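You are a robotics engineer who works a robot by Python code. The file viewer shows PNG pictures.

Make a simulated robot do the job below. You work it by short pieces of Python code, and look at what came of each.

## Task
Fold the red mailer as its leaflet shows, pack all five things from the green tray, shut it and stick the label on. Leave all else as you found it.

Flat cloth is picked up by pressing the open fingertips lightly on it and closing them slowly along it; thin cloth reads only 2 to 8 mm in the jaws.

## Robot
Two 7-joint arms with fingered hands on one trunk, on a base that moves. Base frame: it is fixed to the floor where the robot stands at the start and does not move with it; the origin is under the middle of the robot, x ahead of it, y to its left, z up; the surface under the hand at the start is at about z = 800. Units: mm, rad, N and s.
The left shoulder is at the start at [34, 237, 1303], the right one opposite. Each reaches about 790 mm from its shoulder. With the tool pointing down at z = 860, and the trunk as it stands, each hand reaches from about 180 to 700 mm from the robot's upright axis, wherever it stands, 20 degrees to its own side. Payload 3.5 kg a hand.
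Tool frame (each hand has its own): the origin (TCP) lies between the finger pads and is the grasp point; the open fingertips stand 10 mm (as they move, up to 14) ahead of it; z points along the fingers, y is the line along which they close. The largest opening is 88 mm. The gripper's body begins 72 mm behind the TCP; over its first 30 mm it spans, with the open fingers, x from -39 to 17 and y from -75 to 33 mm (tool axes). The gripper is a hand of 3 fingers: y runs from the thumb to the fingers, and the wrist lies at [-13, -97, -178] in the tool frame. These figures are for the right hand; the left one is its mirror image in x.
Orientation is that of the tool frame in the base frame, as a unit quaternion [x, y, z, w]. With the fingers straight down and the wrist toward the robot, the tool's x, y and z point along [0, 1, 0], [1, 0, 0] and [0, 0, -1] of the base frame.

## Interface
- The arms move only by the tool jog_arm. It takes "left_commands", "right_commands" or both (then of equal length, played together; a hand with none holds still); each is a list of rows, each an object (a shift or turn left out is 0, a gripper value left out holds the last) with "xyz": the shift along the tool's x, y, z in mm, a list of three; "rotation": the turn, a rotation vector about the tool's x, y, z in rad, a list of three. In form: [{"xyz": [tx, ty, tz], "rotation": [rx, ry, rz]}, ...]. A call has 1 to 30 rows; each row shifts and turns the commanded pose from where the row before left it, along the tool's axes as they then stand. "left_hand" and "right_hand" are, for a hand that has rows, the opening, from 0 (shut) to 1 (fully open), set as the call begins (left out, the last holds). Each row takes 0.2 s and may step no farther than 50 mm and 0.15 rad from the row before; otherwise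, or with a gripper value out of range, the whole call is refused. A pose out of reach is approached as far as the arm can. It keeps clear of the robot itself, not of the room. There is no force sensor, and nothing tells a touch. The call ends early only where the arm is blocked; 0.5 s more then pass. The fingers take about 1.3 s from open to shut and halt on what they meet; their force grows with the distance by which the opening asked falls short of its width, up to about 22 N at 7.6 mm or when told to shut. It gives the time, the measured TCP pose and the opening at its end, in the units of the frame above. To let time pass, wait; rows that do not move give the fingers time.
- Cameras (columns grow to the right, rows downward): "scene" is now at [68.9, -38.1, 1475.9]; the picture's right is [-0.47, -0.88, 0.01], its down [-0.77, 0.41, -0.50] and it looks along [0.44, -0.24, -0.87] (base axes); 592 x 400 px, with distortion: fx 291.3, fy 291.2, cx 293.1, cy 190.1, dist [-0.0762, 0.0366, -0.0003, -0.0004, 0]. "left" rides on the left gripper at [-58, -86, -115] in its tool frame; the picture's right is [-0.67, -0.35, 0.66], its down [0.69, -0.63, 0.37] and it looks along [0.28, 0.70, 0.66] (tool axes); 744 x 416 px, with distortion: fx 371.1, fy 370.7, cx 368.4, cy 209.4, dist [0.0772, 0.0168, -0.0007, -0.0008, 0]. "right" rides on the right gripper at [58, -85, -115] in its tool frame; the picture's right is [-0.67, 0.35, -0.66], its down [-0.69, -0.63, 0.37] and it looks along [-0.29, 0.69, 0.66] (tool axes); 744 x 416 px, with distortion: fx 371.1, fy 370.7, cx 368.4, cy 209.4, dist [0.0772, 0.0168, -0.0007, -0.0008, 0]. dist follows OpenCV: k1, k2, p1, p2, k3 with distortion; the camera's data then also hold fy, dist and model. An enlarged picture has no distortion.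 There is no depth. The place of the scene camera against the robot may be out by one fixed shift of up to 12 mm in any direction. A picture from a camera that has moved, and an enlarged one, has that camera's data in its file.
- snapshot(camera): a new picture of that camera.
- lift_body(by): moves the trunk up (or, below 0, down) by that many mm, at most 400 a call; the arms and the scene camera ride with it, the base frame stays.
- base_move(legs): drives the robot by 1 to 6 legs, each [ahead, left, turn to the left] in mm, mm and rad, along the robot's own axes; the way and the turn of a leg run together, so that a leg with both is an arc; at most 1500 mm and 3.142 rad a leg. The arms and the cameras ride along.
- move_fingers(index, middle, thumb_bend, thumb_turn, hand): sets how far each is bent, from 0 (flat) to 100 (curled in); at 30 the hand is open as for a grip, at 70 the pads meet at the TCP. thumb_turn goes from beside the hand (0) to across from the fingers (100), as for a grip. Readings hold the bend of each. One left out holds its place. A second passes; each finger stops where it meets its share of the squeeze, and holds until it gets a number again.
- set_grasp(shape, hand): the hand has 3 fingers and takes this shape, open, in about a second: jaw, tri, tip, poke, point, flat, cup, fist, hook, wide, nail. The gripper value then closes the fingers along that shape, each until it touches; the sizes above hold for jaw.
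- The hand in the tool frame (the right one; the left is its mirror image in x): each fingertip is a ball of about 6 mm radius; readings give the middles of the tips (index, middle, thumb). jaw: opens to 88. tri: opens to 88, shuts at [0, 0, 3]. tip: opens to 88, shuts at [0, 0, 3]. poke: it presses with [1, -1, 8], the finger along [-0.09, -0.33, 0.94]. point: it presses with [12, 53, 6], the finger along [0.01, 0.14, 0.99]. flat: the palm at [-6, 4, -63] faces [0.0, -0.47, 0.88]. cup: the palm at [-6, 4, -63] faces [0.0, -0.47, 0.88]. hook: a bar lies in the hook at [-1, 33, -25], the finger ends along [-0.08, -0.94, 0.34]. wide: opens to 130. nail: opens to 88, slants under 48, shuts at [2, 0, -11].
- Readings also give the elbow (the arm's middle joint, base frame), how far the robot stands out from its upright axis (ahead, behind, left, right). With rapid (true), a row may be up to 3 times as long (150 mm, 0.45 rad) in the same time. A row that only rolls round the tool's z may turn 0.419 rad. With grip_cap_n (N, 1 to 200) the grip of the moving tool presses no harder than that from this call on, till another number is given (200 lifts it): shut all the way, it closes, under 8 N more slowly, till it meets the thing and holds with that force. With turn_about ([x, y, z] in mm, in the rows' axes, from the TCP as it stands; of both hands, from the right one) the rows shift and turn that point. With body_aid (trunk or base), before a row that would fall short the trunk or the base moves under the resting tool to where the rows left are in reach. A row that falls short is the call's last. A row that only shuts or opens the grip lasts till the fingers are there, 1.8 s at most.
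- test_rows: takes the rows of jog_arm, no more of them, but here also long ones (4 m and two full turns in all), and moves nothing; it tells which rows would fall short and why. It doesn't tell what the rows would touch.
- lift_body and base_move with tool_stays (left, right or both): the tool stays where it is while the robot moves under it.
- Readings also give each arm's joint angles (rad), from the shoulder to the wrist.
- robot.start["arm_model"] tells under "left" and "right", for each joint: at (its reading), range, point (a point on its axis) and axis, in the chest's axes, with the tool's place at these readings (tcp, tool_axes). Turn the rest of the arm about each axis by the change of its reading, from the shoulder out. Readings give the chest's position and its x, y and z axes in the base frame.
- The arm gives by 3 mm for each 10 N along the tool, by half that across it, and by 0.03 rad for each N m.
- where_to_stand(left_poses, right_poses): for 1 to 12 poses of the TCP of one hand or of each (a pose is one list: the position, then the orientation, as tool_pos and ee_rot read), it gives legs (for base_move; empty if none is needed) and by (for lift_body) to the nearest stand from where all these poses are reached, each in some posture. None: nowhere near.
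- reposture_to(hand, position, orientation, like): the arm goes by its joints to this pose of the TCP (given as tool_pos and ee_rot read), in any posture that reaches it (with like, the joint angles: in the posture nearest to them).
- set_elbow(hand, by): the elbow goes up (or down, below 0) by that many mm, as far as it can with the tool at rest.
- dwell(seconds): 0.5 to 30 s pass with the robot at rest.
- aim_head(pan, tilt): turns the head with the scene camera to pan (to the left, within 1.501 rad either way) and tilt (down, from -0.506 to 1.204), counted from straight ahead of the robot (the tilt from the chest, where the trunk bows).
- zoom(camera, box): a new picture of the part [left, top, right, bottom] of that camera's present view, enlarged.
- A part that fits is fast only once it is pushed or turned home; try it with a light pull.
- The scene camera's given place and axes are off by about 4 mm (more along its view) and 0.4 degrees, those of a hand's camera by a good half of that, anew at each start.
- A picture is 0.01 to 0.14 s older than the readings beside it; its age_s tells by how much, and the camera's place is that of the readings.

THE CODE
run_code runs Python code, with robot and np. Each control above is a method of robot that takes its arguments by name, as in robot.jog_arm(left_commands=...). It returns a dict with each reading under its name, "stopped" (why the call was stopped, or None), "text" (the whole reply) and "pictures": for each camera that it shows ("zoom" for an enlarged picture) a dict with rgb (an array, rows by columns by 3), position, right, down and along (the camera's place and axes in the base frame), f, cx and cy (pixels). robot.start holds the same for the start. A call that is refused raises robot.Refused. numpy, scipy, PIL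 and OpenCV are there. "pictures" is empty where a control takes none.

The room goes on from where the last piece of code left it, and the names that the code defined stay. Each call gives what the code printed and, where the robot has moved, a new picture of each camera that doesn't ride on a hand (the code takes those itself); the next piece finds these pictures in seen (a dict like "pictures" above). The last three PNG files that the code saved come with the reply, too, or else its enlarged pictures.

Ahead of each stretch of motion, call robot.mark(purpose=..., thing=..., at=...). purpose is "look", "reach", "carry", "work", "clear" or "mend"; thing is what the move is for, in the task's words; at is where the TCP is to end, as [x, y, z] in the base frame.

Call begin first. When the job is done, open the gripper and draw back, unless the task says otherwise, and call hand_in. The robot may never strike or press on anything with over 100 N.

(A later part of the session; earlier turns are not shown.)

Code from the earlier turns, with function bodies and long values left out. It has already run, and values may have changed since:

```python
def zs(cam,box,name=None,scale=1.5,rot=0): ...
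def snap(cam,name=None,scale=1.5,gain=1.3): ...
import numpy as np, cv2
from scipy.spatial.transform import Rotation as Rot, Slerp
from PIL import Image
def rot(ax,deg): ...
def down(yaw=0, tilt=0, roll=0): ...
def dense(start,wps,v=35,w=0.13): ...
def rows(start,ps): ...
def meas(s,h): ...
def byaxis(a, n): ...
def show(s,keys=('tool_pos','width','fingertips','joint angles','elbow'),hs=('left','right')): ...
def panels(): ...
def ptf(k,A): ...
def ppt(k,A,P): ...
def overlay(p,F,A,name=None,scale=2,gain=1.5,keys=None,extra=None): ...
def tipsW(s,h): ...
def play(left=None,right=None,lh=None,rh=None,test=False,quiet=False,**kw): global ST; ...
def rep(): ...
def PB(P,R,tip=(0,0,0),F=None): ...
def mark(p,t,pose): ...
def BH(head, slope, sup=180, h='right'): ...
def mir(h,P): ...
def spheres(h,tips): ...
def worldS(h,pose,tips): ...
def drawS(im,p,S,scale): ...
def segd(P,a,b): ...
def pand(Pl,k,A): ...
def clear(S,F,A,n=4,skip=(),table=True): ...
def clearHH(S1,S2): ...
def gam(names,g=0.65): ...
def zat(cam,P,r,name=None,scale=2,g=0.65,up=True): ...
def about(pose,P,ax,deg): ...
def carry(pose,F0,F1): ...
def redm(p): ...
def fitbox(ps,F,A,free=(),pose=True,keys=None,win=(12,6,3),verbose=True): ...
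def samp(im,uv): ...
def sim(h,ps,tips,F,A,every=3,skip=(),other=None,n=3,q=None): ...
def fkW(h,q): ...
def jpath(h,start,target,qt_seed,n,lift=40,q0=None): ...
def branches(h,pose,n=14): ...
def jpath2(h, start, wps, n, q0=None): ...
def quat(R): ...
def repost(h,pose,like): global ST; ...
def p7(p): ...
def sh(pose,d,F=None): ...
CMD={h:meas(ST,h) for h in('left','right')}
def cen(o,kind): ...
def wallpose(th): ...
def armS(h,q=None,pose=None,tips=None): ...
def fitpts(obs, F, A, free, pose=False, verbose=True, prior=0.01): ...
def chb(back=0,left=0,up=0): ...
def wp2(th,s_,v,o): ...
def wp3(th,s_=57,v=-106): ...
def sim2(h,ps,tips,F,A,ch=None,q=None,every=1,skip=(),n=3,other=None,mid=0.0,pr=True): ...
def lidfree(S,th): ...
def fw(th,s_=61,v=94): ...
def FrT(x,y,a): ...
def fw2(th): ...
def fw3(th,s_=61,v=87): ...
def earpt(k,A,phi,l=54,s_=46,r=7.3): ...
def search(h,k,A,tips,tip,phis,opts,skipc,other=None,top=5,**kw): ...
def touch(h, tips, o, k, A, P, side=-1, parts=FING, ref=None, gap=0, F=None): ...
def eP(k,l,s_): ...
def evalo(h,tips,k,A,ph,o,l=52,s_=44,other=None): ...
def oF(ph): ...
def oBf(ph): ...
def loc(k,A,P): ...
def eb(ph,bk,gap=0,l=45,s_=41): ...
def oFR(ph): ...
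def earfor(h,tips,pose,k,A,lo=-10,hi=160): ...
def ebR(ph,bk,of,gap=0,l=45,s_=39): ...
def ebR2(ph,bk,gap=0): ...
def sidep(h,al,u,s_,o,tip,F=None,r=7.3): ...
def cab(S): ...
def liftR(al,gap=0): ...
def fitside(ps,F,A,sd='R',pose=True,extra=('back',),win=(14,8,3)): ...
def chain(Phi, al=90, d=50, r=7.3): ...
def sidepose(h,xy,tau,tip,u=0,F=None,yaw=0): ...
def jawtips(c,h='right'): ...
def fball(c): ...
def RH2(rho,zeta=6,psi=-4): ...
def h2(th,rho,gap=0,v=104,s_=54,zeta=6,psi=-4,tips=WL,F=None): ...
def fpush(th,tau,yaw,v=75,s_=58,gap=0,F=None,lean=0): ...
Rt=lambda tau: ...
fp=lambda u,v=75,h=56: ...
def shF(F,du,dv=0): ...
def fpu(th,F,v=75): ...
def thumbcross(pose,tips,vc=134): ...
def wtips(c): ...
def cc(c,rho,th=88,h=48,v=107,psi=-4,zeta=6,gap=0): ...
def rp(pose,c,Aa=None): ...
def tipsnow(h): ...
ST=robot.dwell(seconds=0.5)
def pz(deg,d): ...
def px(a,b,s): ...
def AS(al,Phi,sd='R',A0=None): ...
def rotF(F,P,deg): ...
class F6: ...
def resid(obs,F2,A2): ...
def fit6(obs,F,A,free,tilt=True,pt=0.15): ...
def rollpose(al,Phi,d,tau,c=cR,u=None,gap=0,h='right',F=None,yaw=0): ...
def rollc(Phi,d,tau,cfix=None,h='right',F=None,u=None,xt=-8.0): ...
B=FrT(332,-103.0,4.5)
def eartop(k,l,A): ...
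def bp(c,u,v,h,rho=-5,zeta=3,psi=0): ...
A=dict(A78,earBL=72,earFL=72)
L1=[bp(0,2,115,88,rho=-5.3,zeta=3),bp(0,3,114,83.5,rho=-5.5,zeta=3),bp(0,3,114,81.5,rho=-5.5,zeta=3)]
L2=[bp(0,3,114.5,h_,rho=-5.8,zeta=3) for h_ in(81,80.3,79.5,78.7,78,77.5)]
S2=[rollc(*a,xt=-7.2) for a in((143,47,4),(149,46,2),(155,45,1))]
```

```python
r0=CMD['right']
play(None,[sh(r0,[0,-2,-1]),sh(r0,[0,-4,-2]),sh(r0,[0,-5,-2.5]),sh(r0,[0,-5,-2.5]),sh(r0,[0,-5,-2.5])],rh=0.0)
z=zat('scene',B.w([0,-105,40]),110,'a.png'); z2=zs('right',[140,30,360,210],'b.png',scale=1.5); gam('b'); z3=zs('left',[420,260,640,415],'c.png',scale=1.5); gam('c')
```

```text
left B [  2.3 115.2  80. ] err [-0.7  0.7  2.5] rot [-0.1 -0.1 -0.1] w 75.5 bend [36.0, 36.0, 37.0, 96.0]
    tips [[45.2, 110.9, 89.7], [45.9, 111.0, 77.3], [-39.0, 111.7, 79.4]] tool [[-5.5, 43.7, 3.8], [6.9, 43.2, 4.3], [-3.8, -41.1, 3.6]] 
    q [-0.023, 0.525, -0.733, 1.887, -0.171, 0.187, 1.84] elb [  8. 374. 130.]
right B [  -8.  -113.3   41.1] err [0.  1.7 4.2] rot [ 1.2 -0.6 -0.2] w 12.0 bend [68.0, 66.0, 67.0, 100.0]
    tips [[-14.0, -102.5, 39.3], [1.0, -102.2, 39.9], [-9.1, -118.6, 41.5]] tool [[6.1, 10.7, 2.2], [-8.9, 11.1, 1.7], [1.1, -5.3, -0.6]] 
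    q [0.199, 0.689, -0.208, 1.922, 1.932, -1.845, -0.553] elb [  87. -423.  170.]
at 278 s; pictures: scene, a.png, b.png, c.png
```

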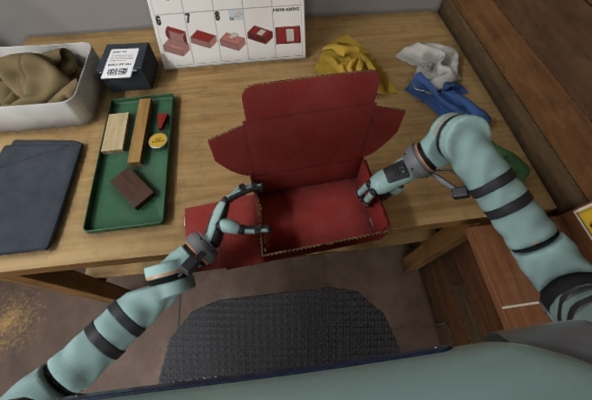

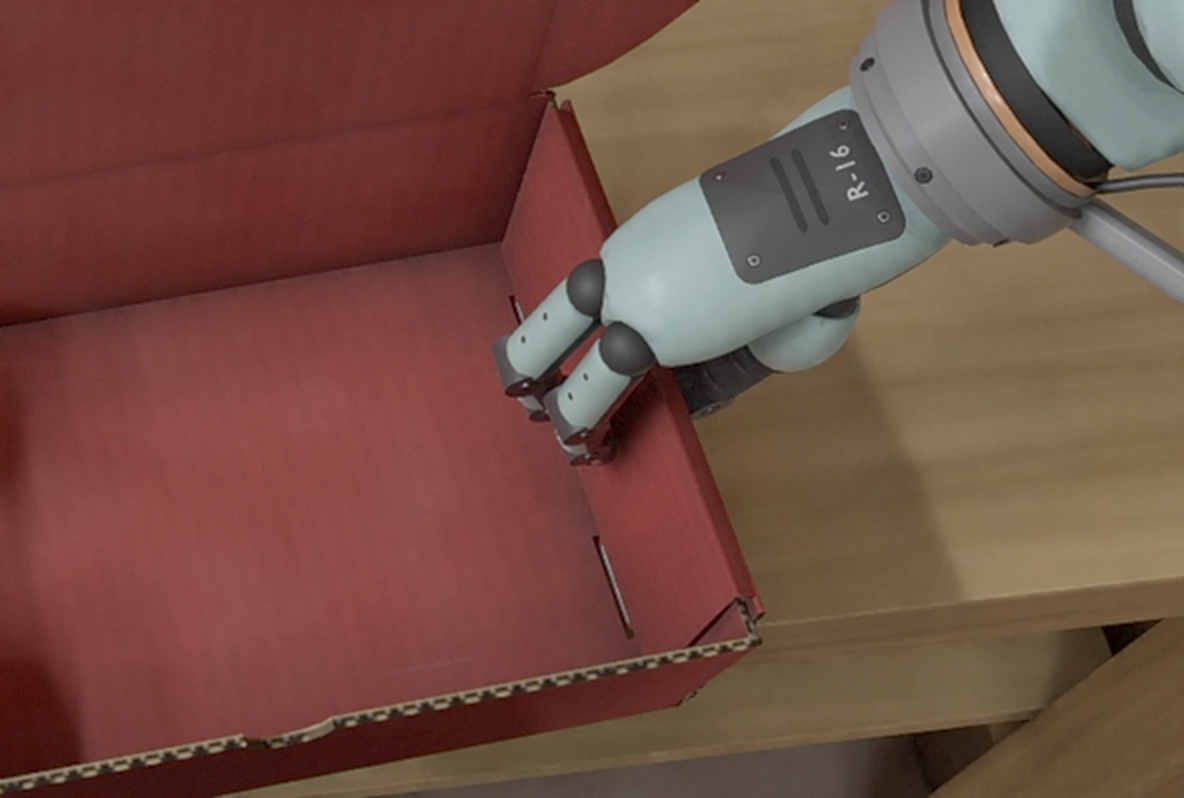

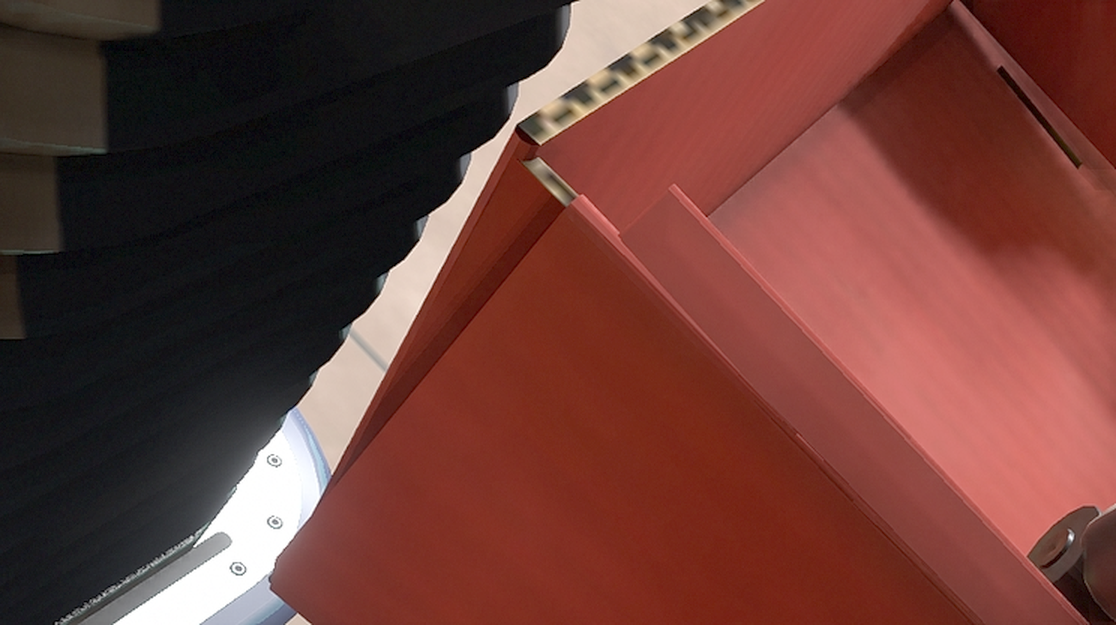

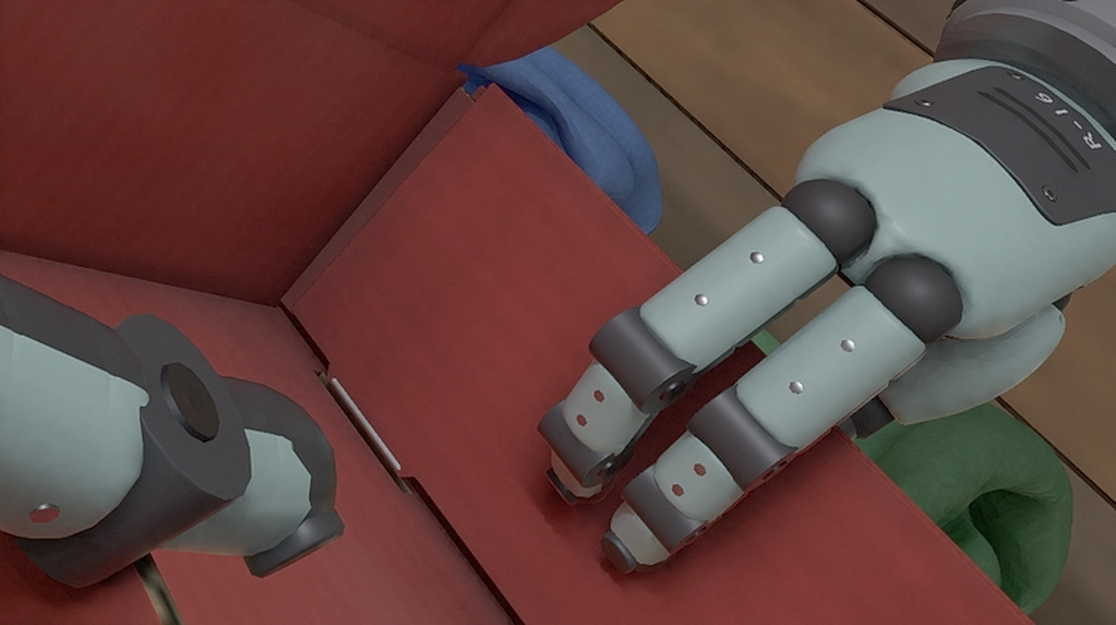

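```python
r0=CMD['right']; Pc=r0[0]+r0[1]@np.array([0,0,3.]); ux=B.R@np.array([1.,0,0])
RR=[sh(about(r0,Pc,ux,-a),[0,0,-d]) for a,d in((2,3),(4,6),(6,9),(7,11))]
mark('work','right inner wall of the red mailer',RR[-1])
play(None,RR)
z=zat('scene',B.w([0,-105,40]),110,'a.png'); z2=zs('right',[140,30,360,210],'b.png',scale=1.5); gam('b'); z3=zs('left',[420,260,640,415],'c.png',scale=1.5); gam('c')
```

```text
left B [  0.3 115.1  80.9] err [-2.7  0.6  3.4] rot [-0.2 -0.  -0. ] w 75.6 bend [36.0, 36.0, 36.0, 96.0]
    tips [[43.2, 110.8, 90.6], [43.9, 110.9, 78.2], [-41.0, 111.6, 80.3]] tool [[-5.5, 43.7, 3.8], [6.9, 43.2, 4.3], [-3.8, -41.1, 3.6]] 
    q [-0.023, 0.525, -0.733, 1.885, -0.171, 0.188, 1.84] elb [ 13. 374. 130.]
right B [  -9.2 -110.3   39.1] err [-1.2  4.3 13.2] rot [ 1.6 -1.  -0.4] w 13.0 bend [70.0, 69.0, 65.0, 100.0]
    tips [[-12.0, -101.3, 37.6], [-0.5, -101.5, 37.5], [-9.9, -117.0, 40.0]] tool [[2.9, 9.1, 0.8], [-8.6, 9.0, 1.1], [0.6, -6.7, -0.4]] 
    q [0.229, 0.703, -0.272, 1.967, 1.827, -1.862, -0.463] elb [  95. -427.  172.]
at 279 s; pictures: scene, a.png, b.png, c.png
```

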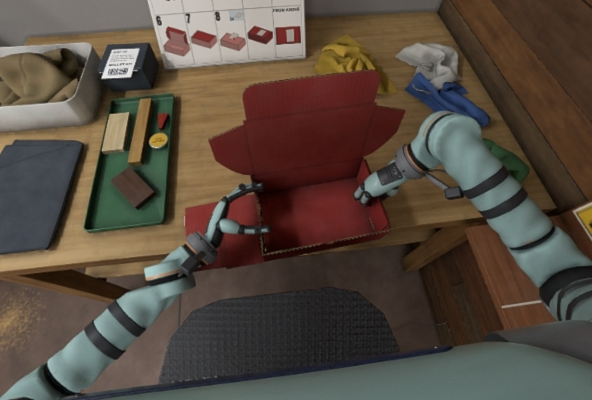

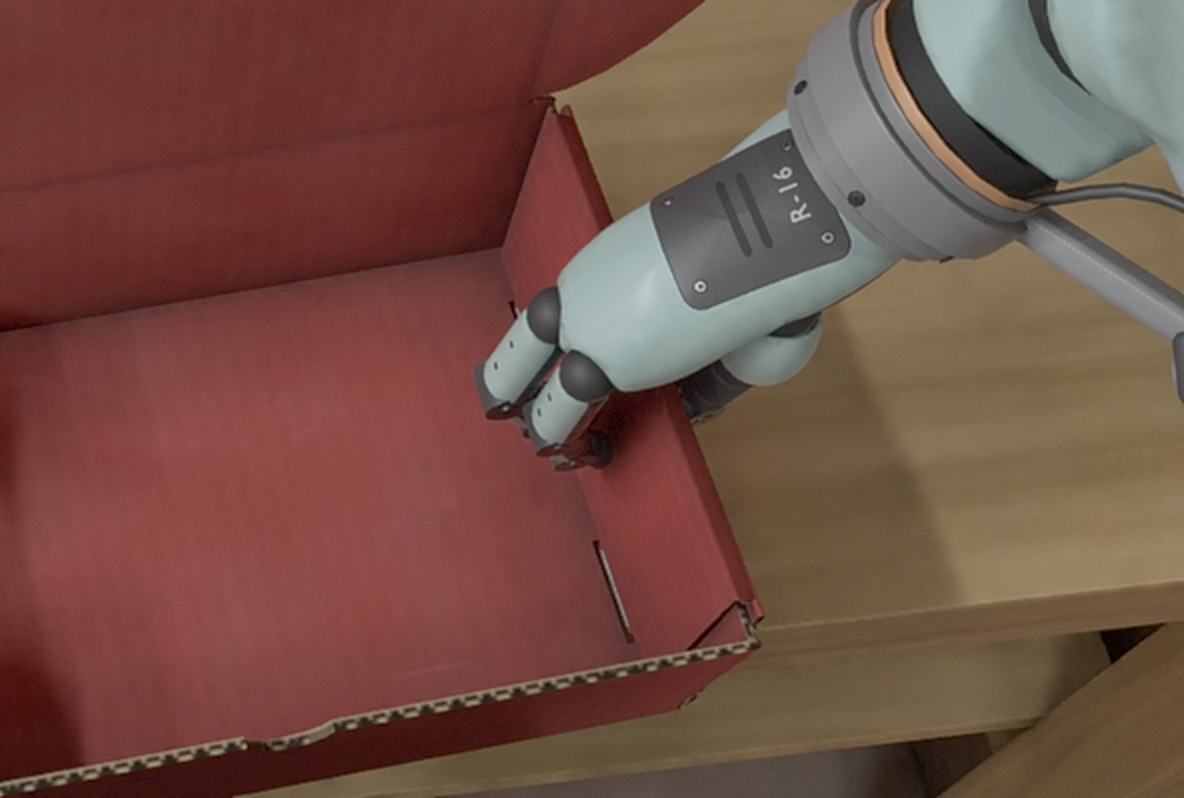

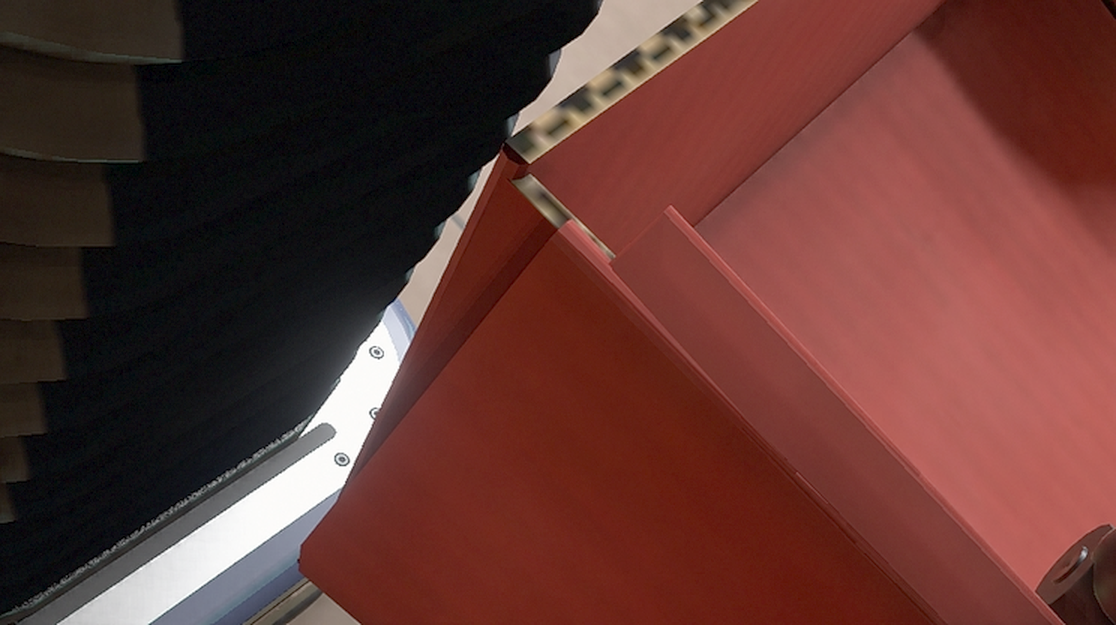

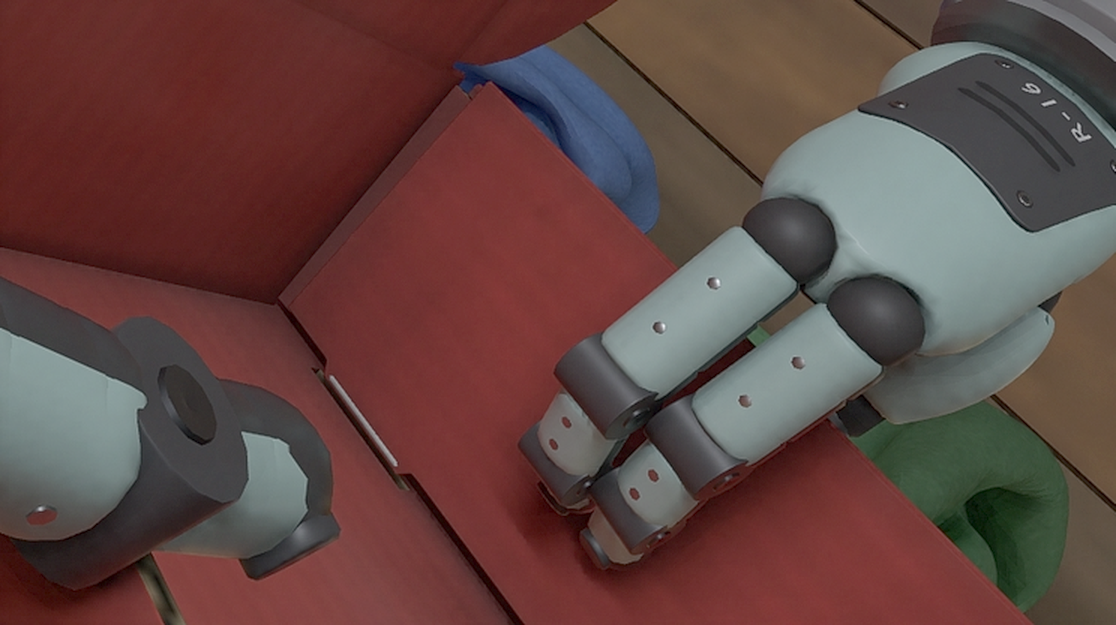

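```python
print(ST['text'])
pr_=snap('right'); p=zs('scene',[170,30,490,300]); pl=snap('left')
s2=1.5
obs=[(z2,'outR',[-78.4,-197.5,-1.1],*px(566,222,s2)),(z2,'outR',[-78.4,-123.1,-1.1],*px(299,560,s2)),(z2,'topR',[-74.4,-203.5,-1.1],*px(668,209,s2)),(z2,'topR',[-74.4,-197.5,-1.1],*px(612,263,s2)),(z2,'front',[-149.9,-120.6,-1.1],*px(504,147,s2)),
 (z,'base',[76.7,-120.6],*px(502,247,2)),(z,'base',[-25,-114,1.1],*px(593,543,2)),(z,'base',[-55,-114,1.1],*px(627,643,2)),(z,'front',[-149.9,-120.6],*px(757,641,2)),(z,'back',[149.9,-112],*px(530,102,2)),(z,'outR',[78.4,-197.5],*px(567,107,2)),(z,'outR',[-78.4,-197.5],*px(760,615,2)),
 (z3,'base',[76.7,-120.6],*px(278,302,s2)),(z3,'inR',[71.4,-275,-1.1],*px(292,311,s2))]
Bt,At,B0=fit6(obs,shF(B,0,7),dict(A,outR=90,topR=85,inR=95,front=85,back=84),['front','back','outR','topR','inR'],tilt=False)
overlay(z2,Bt,At,'b.png',scale=1.5,keys=['outR','topR','front'])
z4=zat('scene',Bt.w([-40,-116,3]),22,'a.png'); z5=zat('left',Bt.w([40,-116,3]),22,'c.png')
```

```text
time_s: 278.7
left_tool_pos: [317.6, -61.2, 878.9]
left_ee_rot: [0.572, 0.444, -0.499, 0.476]
left_width: 75.6
left_shape: wide
left_bend: [36.0, 36.0, 36.0, 96.0]
left_fingertips: [[-5.5, 43.7, 3.8], [6.9, 43.2, 4.3], [-3.8, -41.1, 3.6]]
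left_joint angles: [-0.023, 0.525, -0.733, 1.885, -0.171, 0.188, 1.84]
left_elbow: [96.8, 361.4, 928.0]
right_tool_pos: [274.9, -282.8, 837.1]
right_ee_rot: [0.078, 0.996, -0.039, 0.006]
right_width: 13.0
right_shape: jaw
right_bend: [70.0, 69.0, 65.0, 100.0]
right_fingertips: [[2.9, 9.1, 0.8], [-8.6, 9.0, 1.1], [0.6, -6.7, -0.4]]
right_joint angles: [0.229, 0.703, -0.272, 1.967, 1.827, -1.862, -0.463]
right_elbow: [-3.7, -437.8, 970.1]
right joints allow a turn about the tool's z of: [2.094, -3.84]
trunk travel left (down, up): [-278.0, 177.0]
robot x, y, heading: [-13.1, 7.9, -0.227]
stands out: [418.0, 248.0, 449.0, 501.0]
chest position: [-20.9, 6.1, 1202.6]
chest axes: [[0.9708, -0.225, -0.0829], [0.2257, 0.9742, -0.0007], [0.0809, -0.018, 0.9966]]
head pan, tilt: [-0.12, 1.0]
res [-0.4  0.7 -1.8  0.5 -1.1  1.2  0.2 -0.5  0.3  1.2  2.4  0.2 -1.   0.9 -1.5 -0.2  0.   1.1 -0.5  0.2  0.1  0.5 -1.   1.9 -1.6 -1.7  0.2 -1.4]
TB [329.6 -95.3] ang 4.08 rx,ry,dh [-0.  0.  0.] {'front': 84.5, 'back': 84.9, 'outR': 91.0, 'topR': 92.5, 'inR': 91.7}
corner heights FL,BL,BR,FR [0.0, -0.0, 0.0, 0.0]
at 279 s; pictures: b.png, a.png, c.png
```

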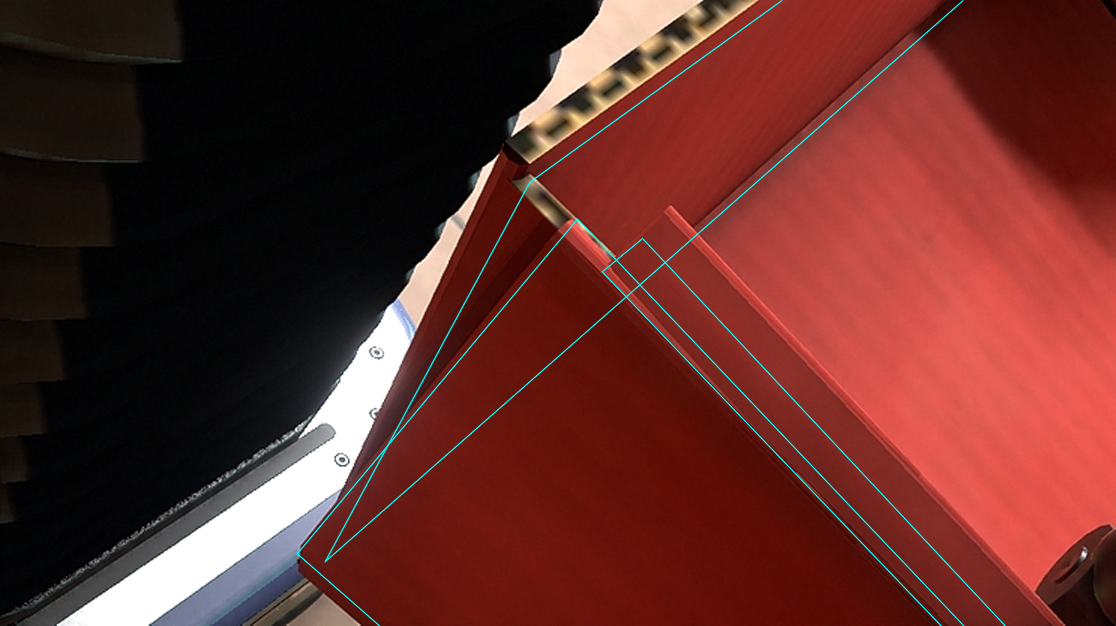

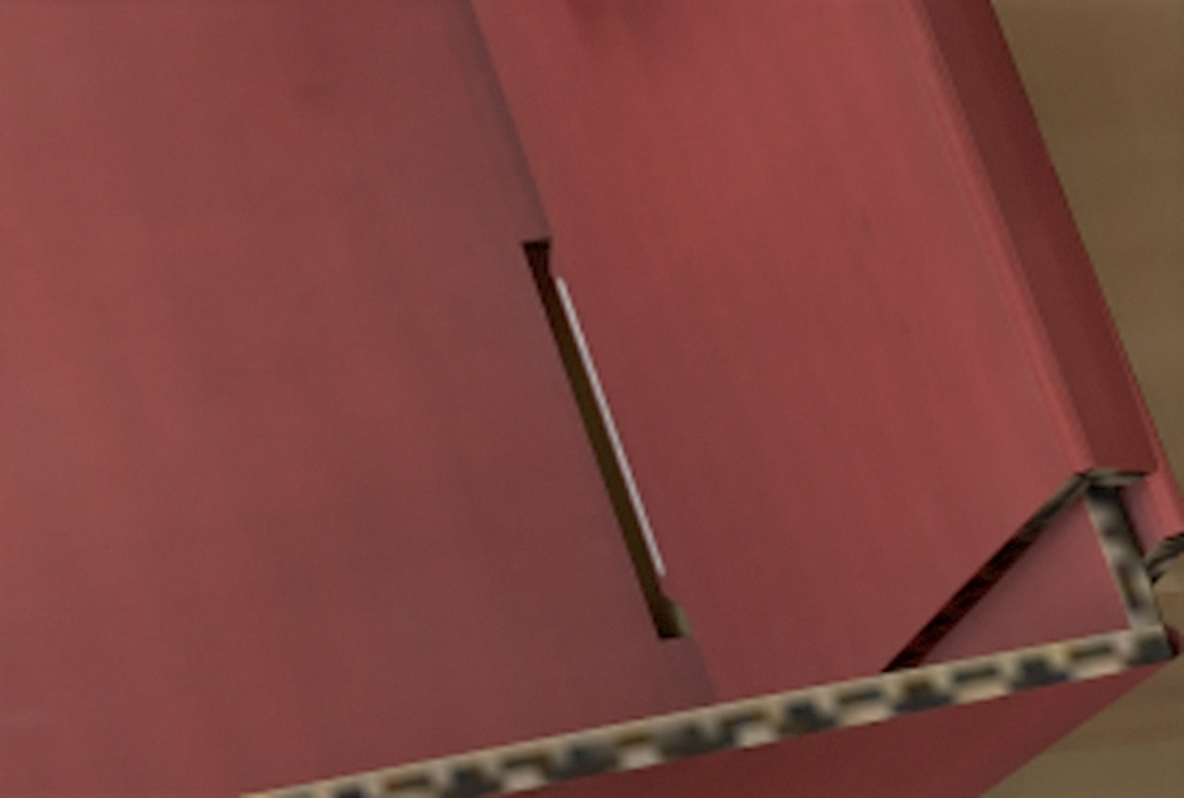

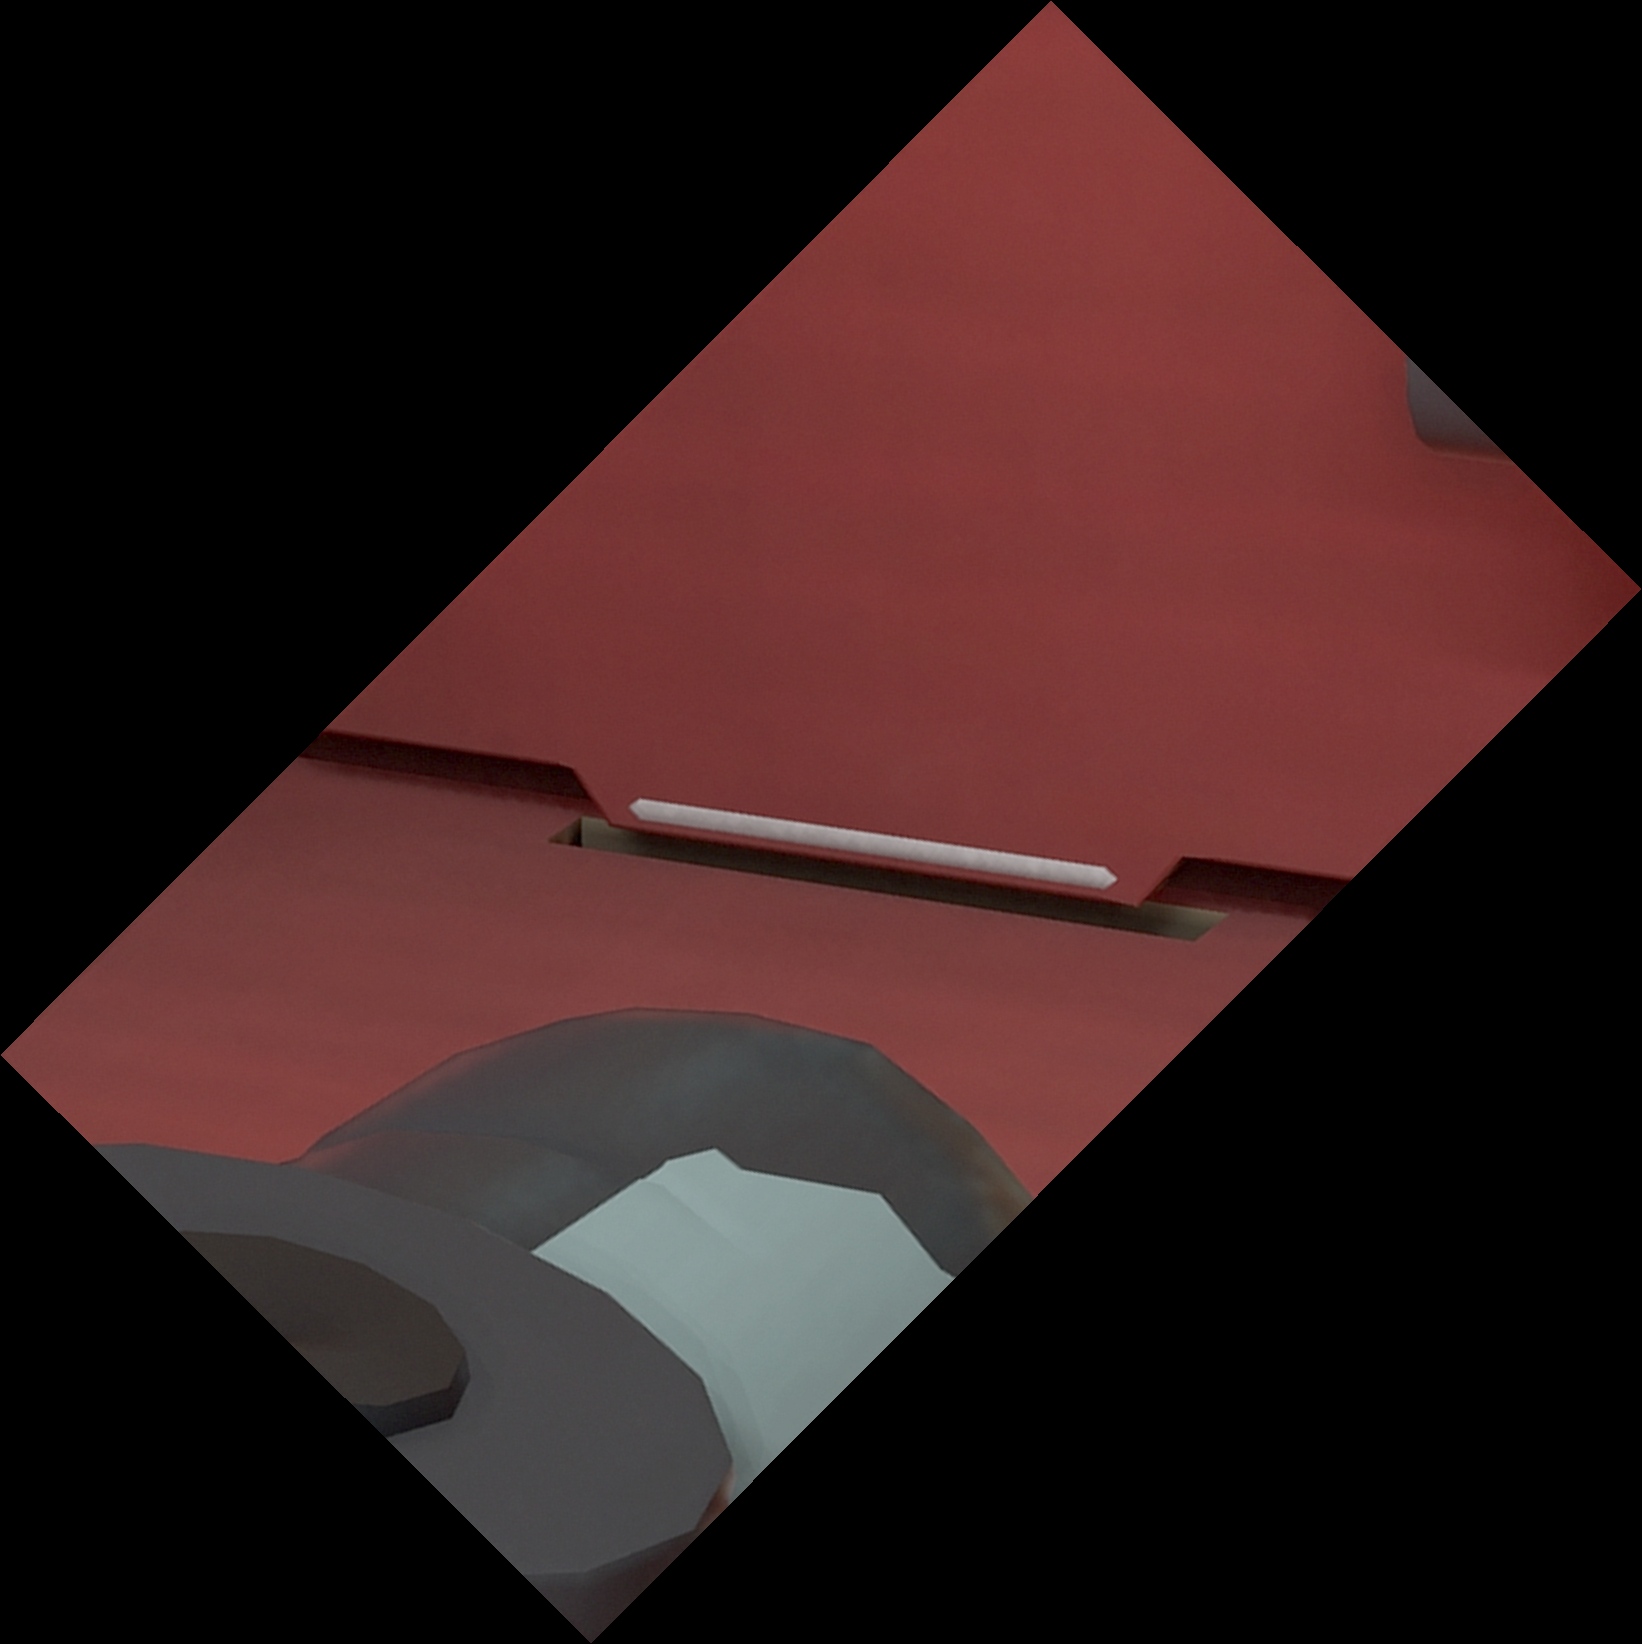

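```python
B=FrT(329.6,-95.3,4.1); A=dict(A,front=84.5,back=84.5,outR=90,topR=70,inR=110,earBL=92,earFL=92)
r0=CMD['right']; Pc=r0[0]+r0[1]@np.array([0,0,3.]); ux=B.R@np.array([1.,0,0])
RR=[sh(about(r0,Pc,ux,-a),[0,-v_,-d]) for a,d,v_ in((2,3,.7),(4,5.5,1.4),(5,7.5,2))]
play(None,RR)
def tabshot(name,u=40,v=-116,cam='left'):
    z5=zat(cam,B.w([u,v,3]),24,name); im=Image.open(name); w,h_=im.size; im.crop((w//2-520,h_//2-220,w//2+520,h_//2+220)).save(name)
tabshot('c.png')
```

```text
left B [  1.2 110.3  81.6] err [-2.8  3.7  4.1] rot [-0.2 -0.  -0. ] w 75.6 bend [36.0, 36.0, 37.0, 96.0]
    tips [[44.2, 106.3, 91.3], [46.1, 106.8, 78.7], [-40.0, 106.5, 81.0]] tool [[-5.5, 43.7, 3.8], [7.3, 44.3, 3.9], [-3.8, -41.1, 3.6]] 
    q [-0.021, 0.525, -0.733, 1.885, -0.169, 0.187, 1.84] elb [ 12. 374. 133.]
right B [  -7.1 -118.6   32.9] err [-1.8  5.7 14.5] rot [ 1.6 -1.1 -0.5] w 13.2 bend [71.0, 70.0, 65.0, 100.0]
    tips [[-9.8, -111.0, 31.0], [1.5, -109.9, 30.5], [-7.3, -126.9, 32.5]] tool [[2.7, 7.8, 0.6], [-8.6, 9.0, 1.1], [0.1, -8.1, 1.7]] 
    q [0.248, 0.693, -0.312, 1.984, 1.758, -1.906, -0.391] elb [ 104. -419.  174.]
at 280 s; pictures: scene, c.png
```

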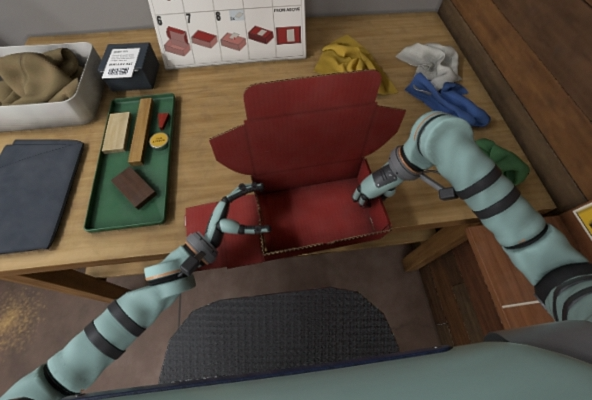

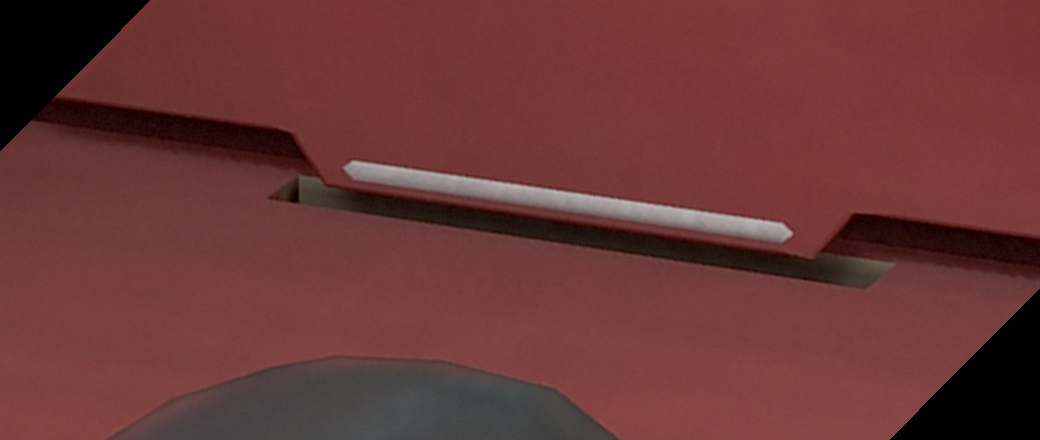

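```python
l0=CMD['left']; r0=CMD['right']
play([sh(l0,[0,0,-d]) for d in(0.5,1,1.5,2,2,2)],[sh(r0,[0,0,-d]) for d in(0,0,0.5,1,2,3)],lh=0.51)
tabshot('c.png'); z=zat('scene',B.w([0,0,50]),170,'a.png'); z2=zs('right',[140,30,360,210],'b.png',scale=1.5); gam('b')
```

```text
left B [  2.8 108.3  78.7] err [-1.3  1.7  3.2] rot [-0.3 -0.2 -0. ] w 58.7 bend [42.0, 40.0, 44.0, 97.0]
    tips [[39.1, 105.1, 87.4], [42.1, 105.9, 75.7], [-28.1, 105.3, 79.3]] tool [[-5.0, 37.0, 3.1], [6.9, 38.8, 2.8], [-3.9, -30.6, 2.8]] 
    q [-0.021, 0.522, -0.733, 1.88, -0.171, 0.192, 1.836] elb [ 12. 376. 128.]
right B [  -6.2 -119.2   31.6] err [-0.9  5.1 16.2] rot [ 1.5 -1.  -0.5] w 13.2 bend [71.0, 70.0, 65.0, 100.0]
    tips [[-8.9, -111.6, 29.7], [2.4, -110.4, 30.8], [-6.4, -127.5, 31.3]] tool [[2.7, 7.8, 0.6], [-8.6, 8.9, -0.5], [0.1, -8.1, 1.7]] 
    q [0.246, 0.688, -0.314, 1.977, 1.751, -1.901, -0.4] elb [  99. -419.  172.]
at 282 s; pictures: scene, c.png, a.png, b.png
```

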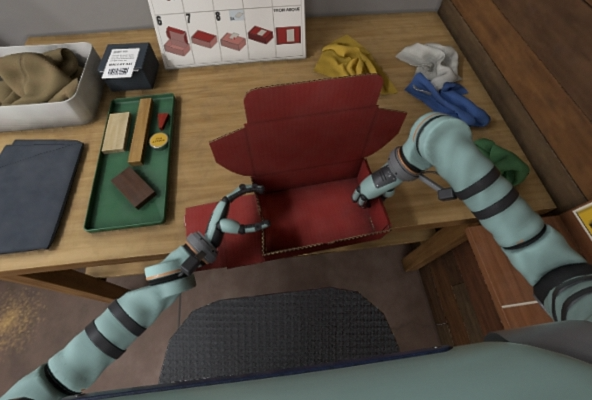

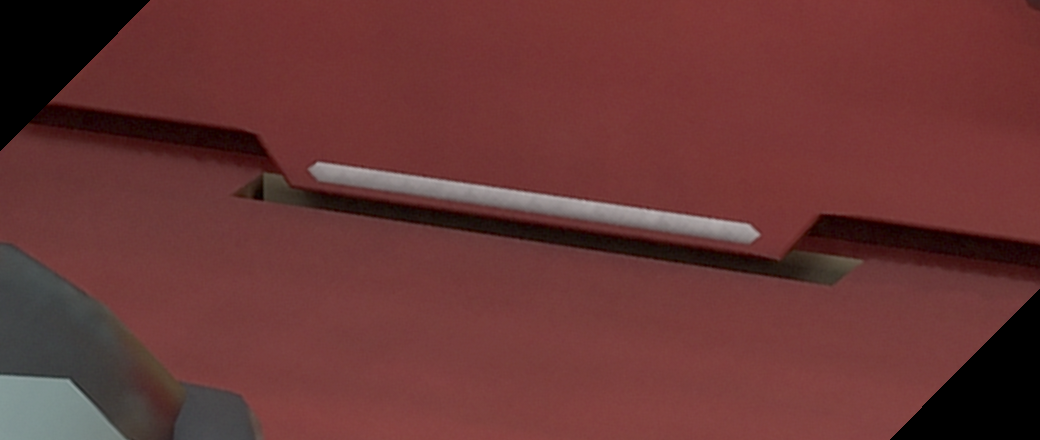

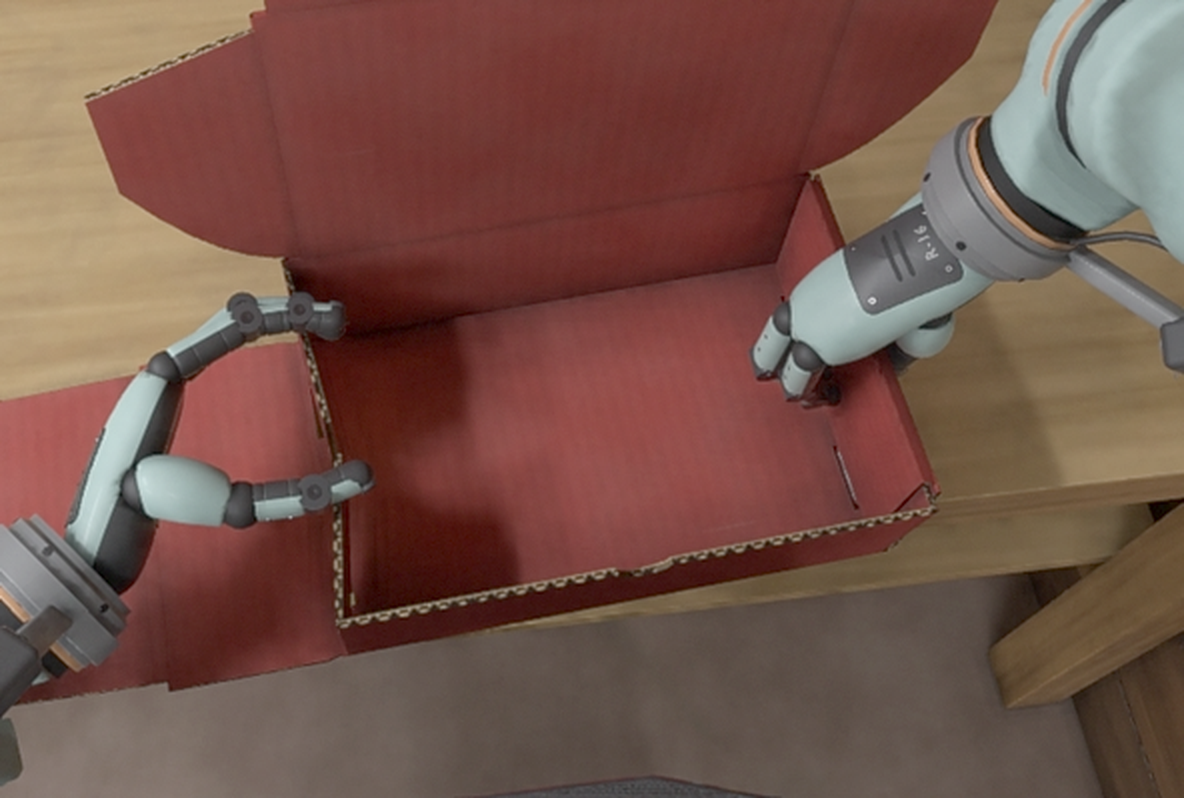

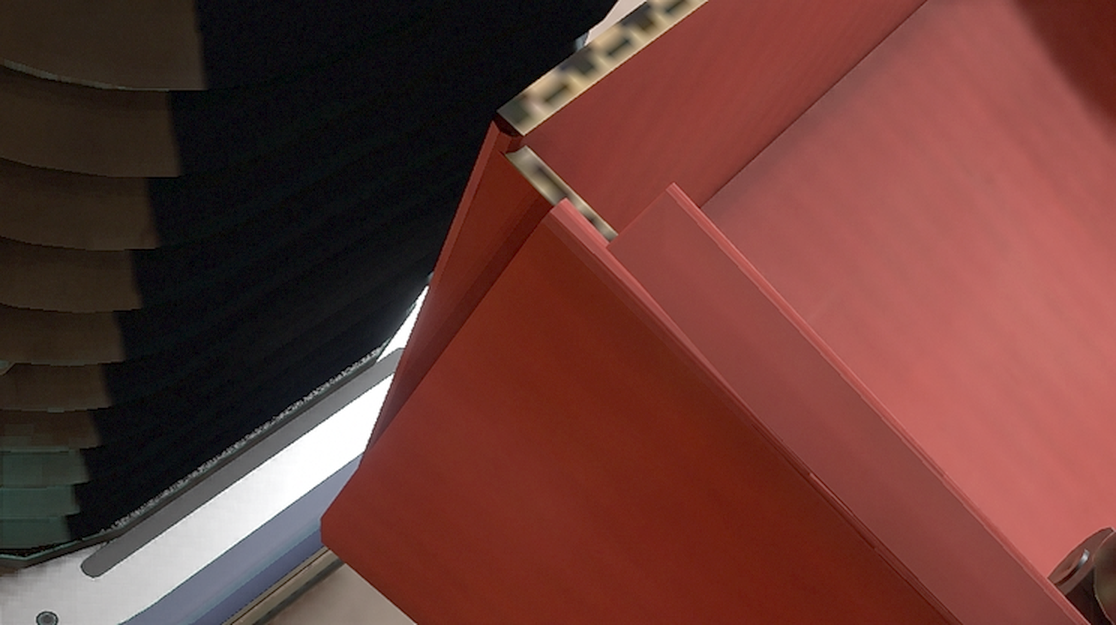

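```python
def deep(h,tau,v=-121.5,u=-6,hand='right',F=None):
    sg=1 if hand=='right' else -1
    return PB([u,v,h],rot([1,0,0],sg*tau)@down(sg*90),F=F)
print(B.l(CMD['right'][0]), np.degrees(Rot.from_matrix(CMD['right'][1]@deep(0,0)[1].T).as_rotvec()@B.R))
RR=[deep(23,-8,v=-122),deep(22,-2),deep(19,4),deep(15,9),deep(12,10),deep(10,10)]
print(clear(worldS('right',deep(18,10,v=-120),jawtips(20)),B,dict(A,topR=70,inR=110),8,skip=('indexT','middleT','thumbT')))
mark('work','top of the right side wall',RR[-1])
play(None,RR,rh=0.0,grip_cap_n=8)
tabshot('c.png'); z=zat('scene',B.w([0,-105,40]),110,'a.png'); pl=snap('left','b.png')
```

```text
[  -5.356 -124.304   15.377] [-11.     -0.003   0.401]
[('topR:palm', 0), ('outR:palm', 0), ('inR:index2', 2), ('outR:thumb2', 2), ('inR:middle2', 3), ('earFR:thumb2', 4), ('inR:index1', 5), ('topR:index1', 5)]
left B [  2.3 106.2  79.7] err [-1.8 -0.4  4.2] rot [-0.2 -0.1 -0.1] w 66.1 bend [40.0, 41.0, 41.0, 97.0]
    tips [[40.7, 102.3, 89.5], [40.7, 103.1, 76.6], [-31.9, 102.3, 80.9]] tool [[-6.0, 39.2, 3.6], [6.9, 37.9, 3.5], [-4.9, -33.9, 3.7]] 
    q [-0.021, 0.522, -0.733, 1.881, -0.171, 0.192, 1.836] elb [ 12. 376. 128.]
right B [  -6.9 -119.8   17.4] err [-0.9  1.7  7.4] rot [ 1.2 -0.8 -0.5] w 13.0 bend [69.0, 67.0, 65.0, 100.0]
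    tips [[-11.8, -110.2, 17.3], [2.6, -108.6, 18.2], [-7.0, -127.4, 14.2]] tool [[5.0, 9.4, 1.9], [-9.4, 11.2, 1.5], [0.1, -8.1, 1.7]] 
    q [0.145, 0.628, -0.154, 1.792, 2.005, -1.794, -0.757] elb [  74. -412.  158.]
at 283 s; pictures: scene, c.png, a.png, b.png
```

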